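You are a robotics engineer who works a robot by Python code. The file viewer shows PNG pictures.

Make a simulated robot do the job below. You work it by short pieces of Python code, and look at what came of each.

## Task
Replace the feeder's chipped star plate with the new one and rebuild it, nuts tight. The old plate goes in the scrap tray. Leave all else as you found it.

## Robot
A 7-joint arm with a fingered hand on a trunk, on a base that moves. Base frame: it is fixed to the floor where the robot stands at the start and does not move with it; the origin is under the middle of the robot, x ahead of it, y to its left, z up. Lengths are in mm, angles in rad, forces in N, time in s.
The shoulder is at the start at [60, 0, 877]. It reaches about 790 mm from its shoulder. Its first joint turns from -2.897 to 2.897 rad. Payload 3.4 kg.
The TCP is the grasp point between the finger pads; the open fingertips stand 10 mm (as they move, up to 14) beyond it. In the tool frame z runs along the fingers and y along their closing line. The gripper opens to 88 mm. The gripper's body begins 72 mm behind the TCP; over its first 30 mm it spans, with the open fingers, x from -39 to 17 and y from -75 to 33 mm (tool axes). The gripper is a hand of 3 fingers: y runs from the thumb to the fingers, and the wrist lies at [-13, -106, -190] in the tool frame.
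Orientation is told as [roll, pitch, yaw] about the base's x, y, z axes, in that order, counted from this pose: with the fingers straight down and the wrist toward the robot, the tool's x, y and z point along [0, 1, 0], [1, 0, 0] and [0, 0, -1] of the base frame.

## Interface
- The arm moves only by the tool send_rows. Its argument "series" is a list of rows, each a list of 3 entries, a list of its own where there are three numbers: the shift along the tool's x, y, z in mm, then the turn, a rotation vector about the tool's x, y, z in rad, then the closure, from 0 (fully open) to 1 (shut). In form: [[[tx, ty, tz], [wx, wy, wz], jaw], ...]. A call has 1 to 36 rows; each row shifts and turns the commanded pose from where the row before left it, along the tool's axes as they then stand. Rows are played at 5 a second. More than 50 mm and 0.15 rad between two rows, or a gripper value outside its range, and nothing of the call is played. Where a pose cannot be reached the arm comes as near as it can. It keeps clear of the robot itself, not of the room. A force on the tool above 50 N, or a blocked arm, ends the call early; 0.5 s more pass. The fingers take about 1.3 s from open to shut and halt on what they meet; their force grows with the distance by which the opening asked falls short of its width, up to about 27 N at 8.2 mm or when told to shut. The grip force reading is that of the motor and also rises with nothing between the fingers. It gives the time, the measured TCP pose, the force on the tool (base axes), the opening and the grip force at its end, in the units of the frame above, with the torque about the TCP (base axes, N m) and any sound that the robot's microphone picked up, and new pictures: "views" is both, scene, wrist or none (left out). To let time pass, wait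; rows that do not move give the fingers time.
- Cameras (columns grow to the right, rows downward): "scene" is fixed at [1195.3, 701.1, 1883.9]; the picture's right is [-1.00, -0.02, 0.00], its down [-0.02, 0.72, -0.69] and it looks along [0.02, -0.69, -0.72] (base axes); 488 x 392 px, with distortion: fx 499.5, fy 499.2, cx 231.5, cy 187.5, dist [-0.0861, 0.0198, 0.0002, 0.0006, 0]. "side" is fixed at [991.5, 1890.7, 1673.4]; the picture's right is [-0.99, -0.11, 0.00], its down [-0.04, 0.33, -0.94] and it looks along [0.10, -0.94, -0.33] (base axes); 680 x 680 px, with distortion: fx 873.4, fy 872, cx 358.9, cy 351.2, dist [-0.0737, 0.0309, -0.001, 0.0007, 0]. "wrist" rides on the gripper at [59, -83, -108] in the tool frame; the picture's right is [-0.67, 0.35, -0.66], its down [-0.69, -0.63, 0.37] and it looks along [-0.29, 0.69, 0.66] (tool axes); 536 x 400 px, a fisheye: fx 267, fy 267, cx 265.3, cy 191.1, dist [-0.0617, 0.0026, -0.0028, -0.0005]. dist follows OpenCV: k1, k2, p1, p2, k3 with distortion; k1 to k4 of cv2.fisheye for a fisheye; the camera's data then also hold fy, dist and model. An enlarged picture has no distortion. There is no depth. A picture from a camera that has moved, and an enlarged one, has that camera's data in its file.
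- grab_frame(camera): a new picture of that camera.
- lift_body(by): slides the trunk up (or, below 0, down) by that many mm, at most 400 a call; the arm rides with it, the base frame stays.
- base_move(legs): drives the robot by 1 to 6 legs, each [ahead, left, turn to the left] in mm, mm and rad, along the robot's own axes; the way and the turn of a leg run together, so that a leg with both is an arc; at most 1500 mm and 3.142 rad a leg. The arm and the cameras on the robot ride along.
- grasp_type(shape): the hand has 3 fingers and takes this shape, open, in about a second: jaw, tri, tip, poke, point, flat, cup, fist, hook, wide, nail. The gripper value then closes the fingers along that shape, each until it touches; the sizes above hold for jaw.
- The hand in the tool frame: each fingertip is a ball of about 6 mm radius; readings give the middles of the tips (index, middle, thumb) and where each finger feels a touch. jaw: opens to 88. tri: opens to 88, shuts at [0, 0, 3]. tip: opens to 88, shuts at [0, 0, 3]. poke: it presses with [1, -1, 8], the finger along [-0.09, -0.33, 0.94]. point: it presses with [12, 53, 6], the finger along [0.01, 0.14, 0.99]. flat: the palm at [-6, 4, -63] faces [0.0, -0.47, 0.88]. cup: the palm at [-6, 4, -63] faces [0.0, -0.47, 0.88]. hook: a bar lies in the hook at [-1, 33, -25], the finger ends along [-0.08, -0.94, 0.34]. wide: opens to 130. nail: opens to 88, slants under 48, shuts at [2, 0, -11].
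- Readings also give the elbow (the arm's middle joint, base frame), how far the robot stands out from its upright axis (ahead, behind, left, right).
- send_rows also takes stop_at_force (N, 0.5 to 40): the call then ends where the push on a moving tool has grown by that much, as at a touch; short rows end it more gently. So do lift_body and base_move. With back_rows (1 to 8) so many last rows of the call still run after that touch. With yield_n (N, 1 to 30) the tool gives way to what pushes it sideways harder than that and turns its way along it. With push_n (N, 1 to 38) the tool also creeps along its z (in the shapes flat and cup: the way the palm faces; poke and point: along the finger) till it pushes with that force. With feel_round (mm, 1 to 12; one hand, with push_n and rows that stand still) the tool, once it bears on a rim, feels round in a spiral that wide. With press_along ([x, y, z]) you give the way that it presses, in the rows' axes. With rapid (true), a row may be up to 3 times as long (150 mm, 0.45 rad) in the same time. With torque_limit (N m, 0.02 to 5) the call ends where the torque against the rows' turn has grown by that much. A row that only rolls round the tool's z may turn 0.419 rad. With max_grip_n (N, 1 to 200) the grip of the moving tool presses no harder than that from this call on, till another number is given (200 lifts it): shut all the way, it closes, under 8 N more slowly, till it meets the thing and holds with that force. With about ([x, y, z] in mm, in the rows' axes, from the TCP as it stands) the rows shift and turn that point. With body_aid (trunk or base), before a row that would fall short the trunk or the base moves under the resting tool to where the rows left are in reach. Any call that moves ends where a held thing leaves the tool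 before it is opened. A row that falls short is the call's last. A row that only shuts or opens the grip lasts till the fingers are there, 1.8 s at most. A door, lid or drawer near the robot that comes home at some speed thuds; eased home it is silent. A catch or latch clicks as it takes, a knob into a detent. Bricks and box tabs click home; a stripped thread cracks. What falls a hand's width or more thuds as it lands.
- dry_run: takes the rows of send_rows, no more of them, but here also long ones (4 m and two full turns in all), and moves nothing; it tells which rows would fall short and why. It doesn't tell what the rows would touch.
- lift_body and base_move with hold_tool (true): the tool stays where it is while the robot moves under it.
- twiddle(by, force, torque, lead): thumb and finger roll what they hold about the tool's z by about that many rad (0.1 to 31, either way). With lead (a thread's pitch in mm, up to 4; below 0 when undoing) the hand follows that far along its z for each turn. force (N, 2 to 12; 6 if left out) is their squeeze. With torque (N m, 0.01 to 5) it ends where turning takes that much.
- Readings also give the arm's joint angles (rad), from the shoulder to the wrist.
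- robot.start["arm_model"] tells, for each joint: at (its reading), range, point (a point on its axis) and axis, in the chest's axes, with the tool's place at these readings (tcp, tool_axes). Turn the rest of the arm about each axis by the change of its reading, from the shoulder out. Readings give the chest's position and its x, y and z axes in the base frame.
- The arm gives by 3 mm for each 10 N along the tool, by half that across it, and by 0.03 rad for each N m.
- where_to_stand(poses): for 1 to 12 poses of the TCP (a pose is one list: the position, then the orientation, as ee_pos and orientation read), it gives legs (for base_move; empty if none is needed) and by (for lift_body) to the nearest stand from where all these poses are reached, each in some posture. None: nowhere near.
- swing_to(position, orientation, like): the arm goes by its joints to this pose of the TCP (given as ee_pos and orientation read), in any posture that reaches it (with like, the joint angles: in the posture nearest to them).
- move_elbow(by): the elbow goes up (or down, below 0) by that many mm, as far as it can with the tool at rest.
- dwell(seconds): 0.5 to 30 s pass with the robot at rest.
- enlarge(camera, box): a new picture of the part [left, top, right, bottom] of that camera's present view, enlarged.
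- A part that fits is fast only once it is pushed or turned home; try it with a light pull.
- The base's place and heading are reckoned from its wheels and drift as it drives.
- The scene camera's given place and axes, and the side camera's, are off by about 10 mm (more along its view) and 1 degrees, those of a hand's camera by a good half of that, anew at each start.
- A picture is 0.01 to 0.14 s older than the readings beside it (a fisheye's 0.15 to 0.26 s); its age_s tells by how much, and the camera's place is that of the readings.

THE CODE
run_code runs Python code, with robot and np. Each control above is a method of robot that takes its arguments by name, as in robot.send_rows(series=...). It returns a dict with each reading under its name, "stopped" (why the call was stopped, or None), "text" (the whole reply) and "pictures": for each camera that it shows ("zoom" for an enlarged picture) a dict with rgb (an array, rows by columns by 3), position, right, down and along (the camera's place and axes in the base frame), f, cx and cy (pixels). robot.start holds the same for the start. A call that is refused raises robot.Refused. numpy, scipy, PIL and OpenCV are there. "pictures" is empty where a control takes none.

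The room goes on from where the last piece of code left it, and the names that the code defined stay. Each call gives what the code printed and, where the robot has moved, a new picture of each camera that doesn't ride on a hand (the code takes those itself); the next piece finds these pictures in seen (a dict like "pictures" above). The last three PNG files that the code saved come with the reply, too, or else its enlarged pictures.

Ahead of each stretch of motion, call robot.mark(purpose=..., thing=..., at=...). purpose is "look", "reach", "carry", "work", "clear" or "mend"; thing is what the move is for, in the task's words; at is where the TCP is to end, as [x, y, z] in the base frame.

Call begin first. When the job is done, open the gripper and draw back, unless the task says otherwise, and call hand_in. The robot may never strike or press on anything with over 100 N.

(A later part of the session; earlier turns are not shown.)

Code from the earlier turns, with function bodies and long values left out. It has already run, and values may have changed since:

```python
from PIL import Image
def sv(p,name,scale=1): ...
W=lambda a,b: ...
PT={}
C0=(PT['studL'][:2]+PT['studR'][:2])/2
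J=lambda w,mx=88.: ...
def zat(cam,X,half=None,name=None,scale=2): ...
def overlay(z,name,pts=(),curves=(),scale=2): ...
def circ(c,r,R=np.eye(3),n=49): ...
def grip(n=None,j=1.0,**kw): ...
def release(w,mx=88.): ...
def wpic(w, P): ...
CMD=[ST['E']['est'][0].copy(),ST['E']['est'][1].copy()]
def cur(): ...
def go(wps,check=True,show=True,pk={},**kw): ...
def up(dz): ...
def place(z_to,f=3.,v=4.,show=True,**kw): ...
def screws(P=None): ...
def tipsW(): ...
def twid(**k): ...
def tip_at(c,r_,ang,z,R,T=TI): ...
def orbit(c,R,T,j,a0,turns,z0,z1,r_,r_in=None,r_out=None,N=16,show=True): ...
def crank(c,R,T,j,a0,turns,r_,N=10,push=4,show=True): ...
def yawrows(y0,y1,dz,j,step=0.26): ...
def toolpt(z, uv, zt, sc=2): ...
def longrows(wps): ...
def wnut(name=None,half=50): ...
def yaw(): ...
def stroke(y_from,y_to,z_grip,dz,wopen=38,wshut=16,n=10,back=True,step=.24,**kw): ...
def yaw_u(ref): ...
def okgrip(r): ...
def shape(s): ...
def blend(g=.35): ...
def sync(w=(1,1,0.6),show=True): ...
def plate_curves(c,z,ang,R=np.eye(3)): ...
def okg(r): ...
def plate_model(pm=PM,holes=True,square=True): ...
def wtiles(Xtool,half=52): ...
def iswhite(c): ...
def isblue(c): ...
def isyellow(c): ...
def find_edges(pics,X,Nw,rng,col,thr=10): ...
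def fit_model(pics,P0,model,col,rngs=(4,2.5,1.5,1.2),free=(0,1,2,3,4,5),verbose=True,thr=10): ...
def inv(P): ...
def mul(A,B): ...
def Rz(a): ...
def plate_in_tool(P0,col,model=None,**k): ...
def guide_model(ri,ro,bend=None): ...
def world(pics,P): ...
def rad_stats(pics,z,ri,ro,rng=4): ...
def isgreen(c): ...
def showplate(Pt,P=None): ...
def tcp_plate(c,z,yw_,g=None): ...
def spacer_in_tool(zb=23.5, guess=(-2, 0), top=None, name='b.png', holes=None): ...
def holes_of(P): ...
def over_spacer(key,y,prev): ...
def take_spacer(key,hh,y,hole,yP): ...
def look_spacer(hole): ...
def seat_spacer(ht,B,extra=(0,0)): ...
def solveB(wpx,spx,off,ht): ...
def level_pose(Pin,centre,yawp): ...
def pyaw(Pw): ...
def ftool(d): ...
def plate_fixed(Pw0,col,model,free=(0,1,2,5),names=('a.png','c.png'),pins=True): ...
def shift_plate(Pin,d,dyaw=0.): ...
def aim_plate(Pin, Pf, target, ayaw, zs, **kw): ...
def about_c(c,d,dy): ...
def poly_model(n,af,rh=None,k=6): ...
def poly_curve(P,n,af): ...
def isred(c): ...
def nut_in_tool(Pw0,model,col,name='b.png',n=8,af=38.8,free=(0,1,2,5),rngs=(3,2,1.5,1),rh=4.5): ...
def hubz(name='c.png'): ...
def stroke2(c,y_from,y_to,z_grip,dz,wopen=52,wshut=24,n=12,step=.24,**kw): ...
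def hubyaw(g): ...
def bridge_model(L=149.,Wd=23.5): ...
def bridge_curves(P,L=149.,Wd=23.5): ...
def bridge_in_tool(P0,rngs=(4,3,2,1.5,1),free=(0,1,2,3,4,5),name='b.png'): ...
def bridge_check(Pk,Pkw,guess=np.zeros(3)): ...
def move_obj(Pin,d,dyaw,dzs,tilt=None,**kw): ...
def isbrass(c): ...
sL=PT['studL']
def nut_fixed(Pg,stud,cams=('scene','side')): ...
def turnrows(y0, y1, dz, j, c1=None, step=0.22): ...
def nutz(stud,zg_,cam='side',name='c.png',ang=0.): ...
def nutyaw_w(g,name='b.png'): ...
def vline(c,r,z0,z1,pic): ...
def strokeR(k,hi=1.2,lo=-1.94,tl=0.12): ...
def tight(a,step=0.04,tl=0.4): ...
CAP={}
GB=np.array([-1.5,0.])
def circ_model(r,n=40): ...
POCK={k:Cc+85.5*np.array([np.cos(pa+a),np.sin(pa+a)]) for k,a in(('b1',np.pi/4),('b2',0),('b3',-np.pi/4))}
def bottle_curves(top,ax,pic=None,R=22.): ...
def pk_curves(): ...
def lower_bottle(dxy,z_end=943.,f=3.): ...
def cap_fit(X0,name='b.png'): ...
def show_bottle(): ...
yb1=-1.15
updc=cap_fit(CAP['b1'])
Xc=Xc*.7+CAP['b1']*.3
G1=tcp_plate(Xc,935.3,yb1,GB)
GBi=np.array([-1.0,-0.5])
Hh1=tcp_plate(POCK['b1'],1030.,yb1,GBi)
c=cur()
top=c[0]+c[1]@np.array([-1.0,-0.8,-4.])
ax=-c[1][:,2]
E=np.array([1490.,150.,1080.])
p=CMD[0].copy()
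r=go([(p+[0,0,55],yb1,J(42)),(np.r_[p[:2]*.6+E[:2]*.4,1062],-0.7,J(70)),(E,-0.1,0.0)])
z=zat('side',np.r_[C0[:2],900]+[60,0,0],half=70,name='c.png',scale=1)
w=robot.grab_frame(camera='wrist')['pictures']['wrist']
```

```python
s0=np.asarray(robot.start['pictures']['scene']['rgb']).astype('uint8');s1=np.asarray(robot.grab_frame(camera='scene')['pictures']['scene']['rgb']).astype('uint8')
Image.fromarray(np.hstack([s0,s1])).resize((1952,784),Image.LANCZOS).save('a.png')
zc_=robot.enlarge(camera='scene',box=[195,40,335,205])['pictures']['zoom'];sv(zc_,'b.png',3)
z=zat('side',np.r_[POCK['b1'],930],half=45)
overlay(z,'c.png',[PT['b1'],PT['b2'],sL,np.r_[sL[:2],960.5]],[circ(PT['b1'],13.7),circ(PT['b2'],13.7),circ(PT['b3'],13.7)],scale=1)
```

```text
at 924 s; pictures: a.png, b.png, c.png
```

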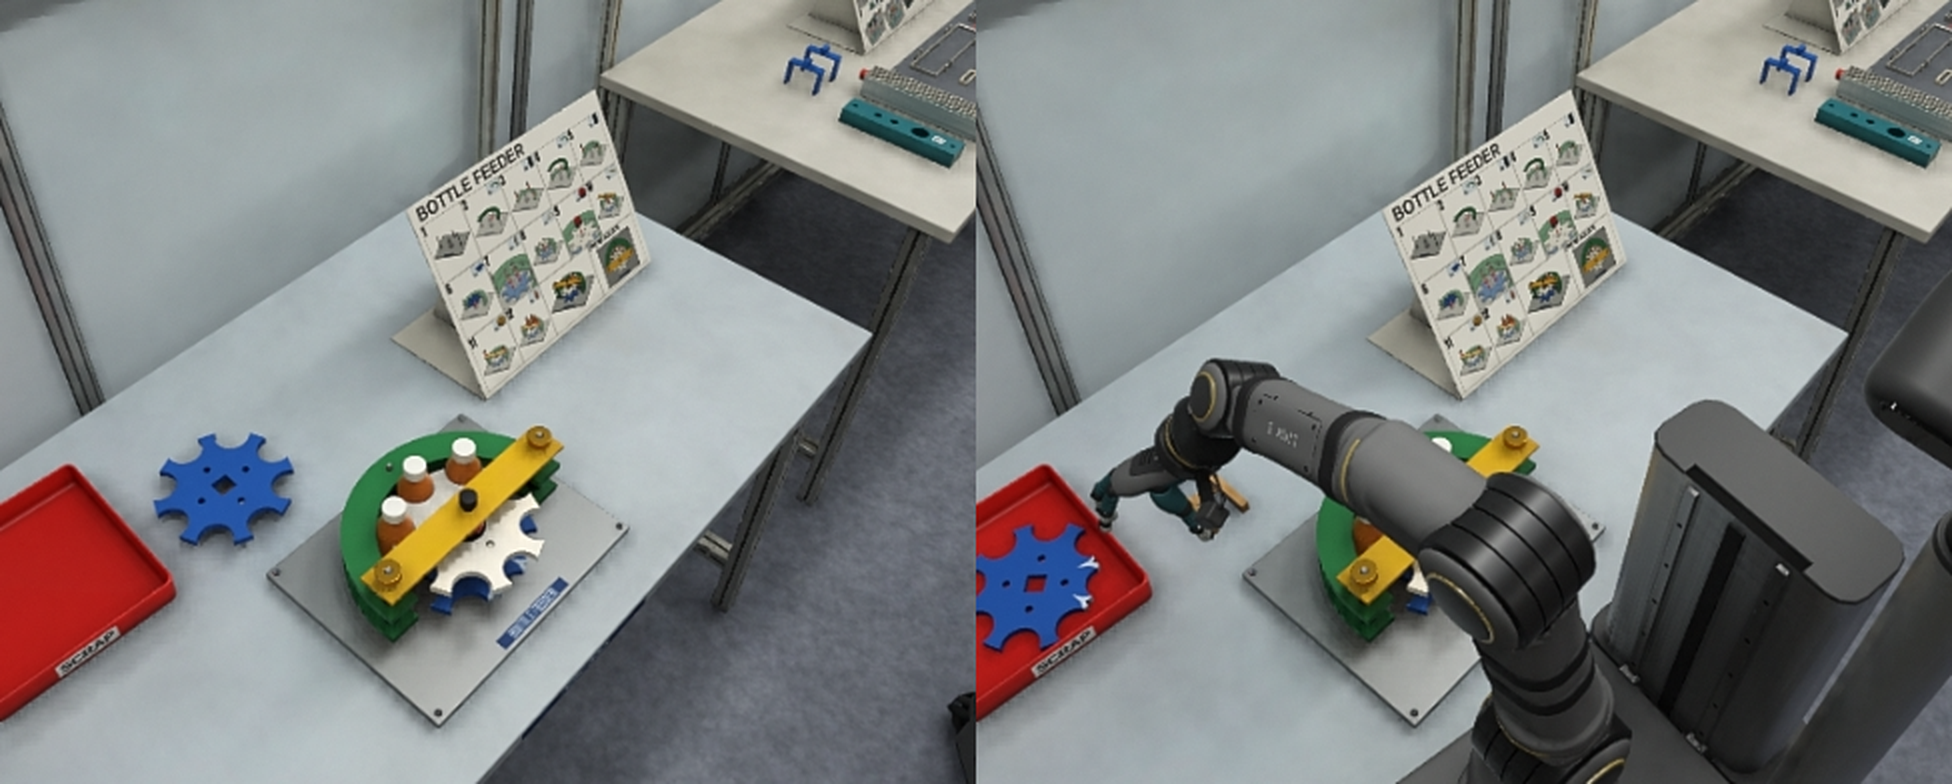

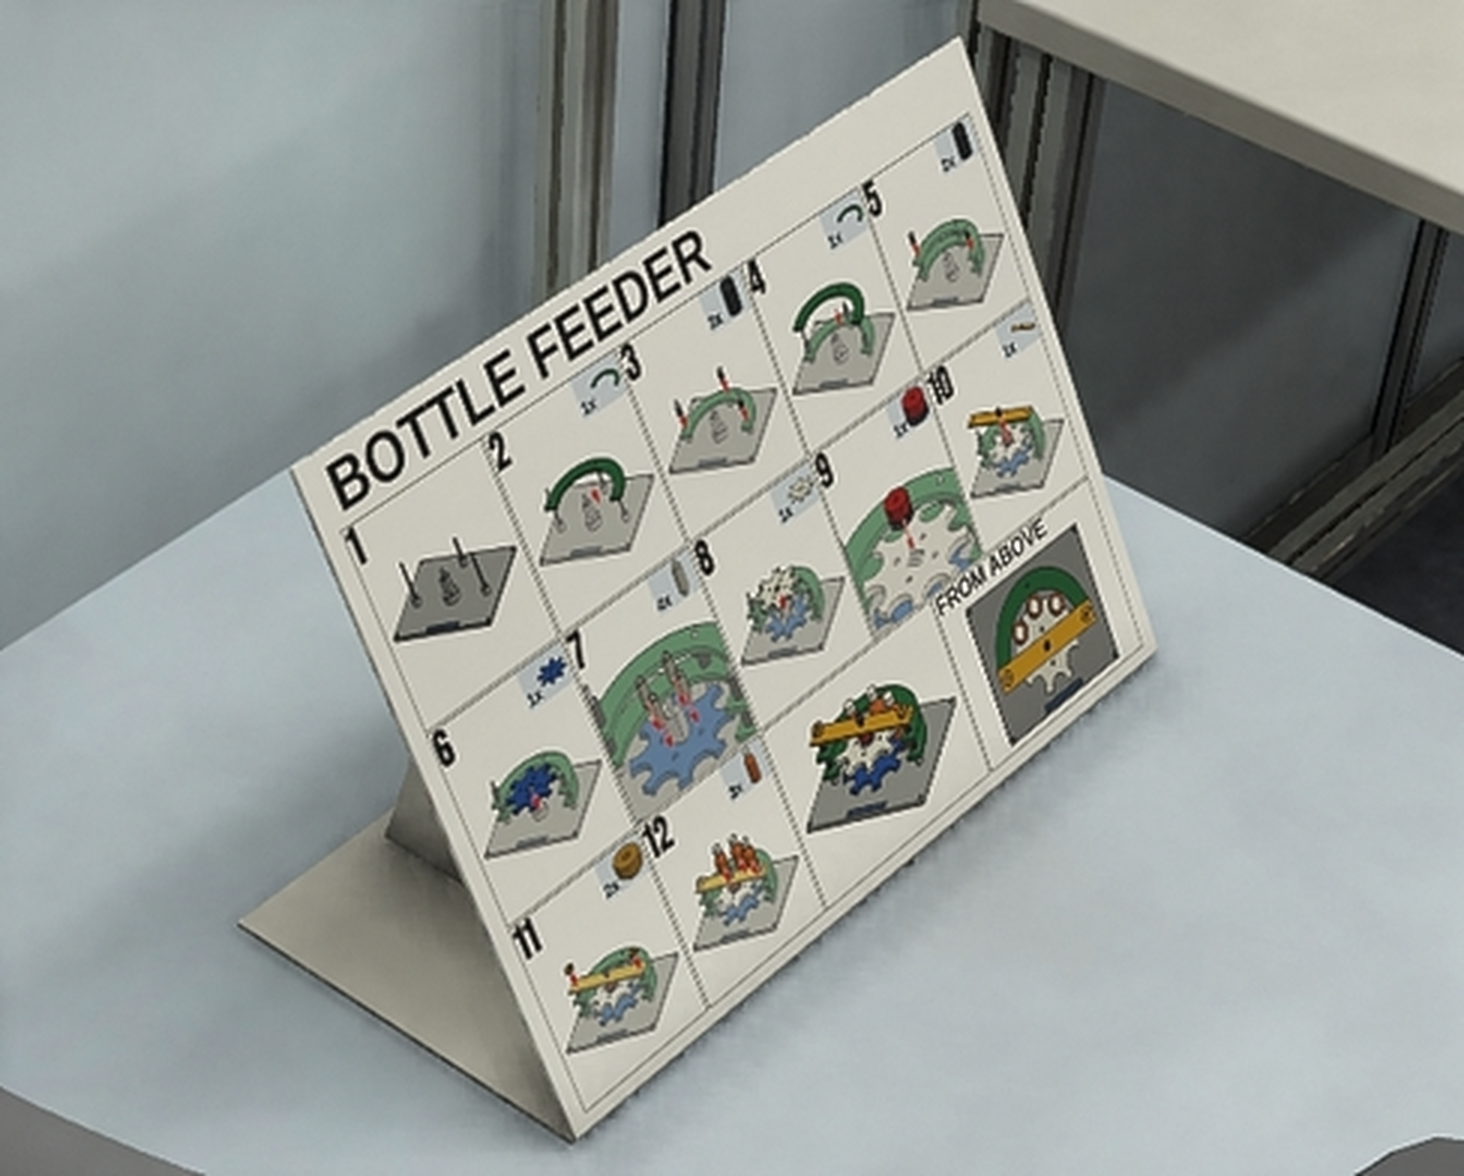

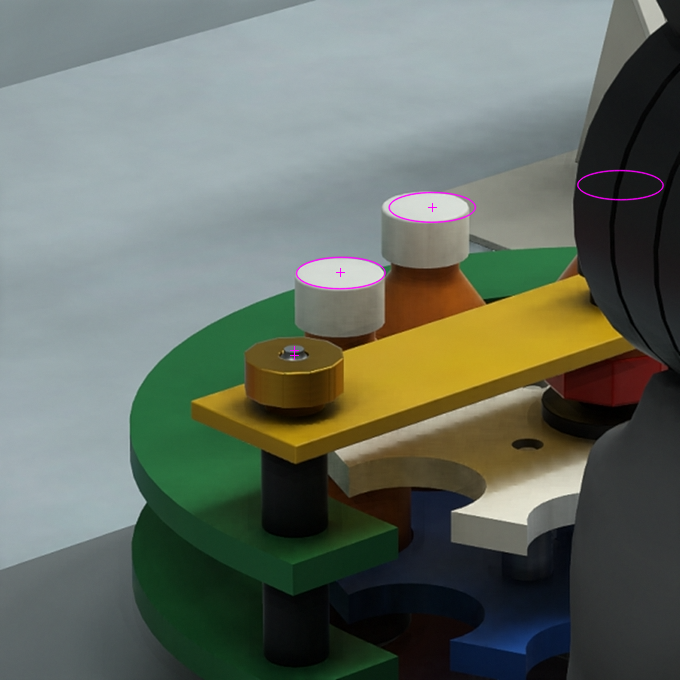

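Request:
hand_in()

```text
Handed in.
```

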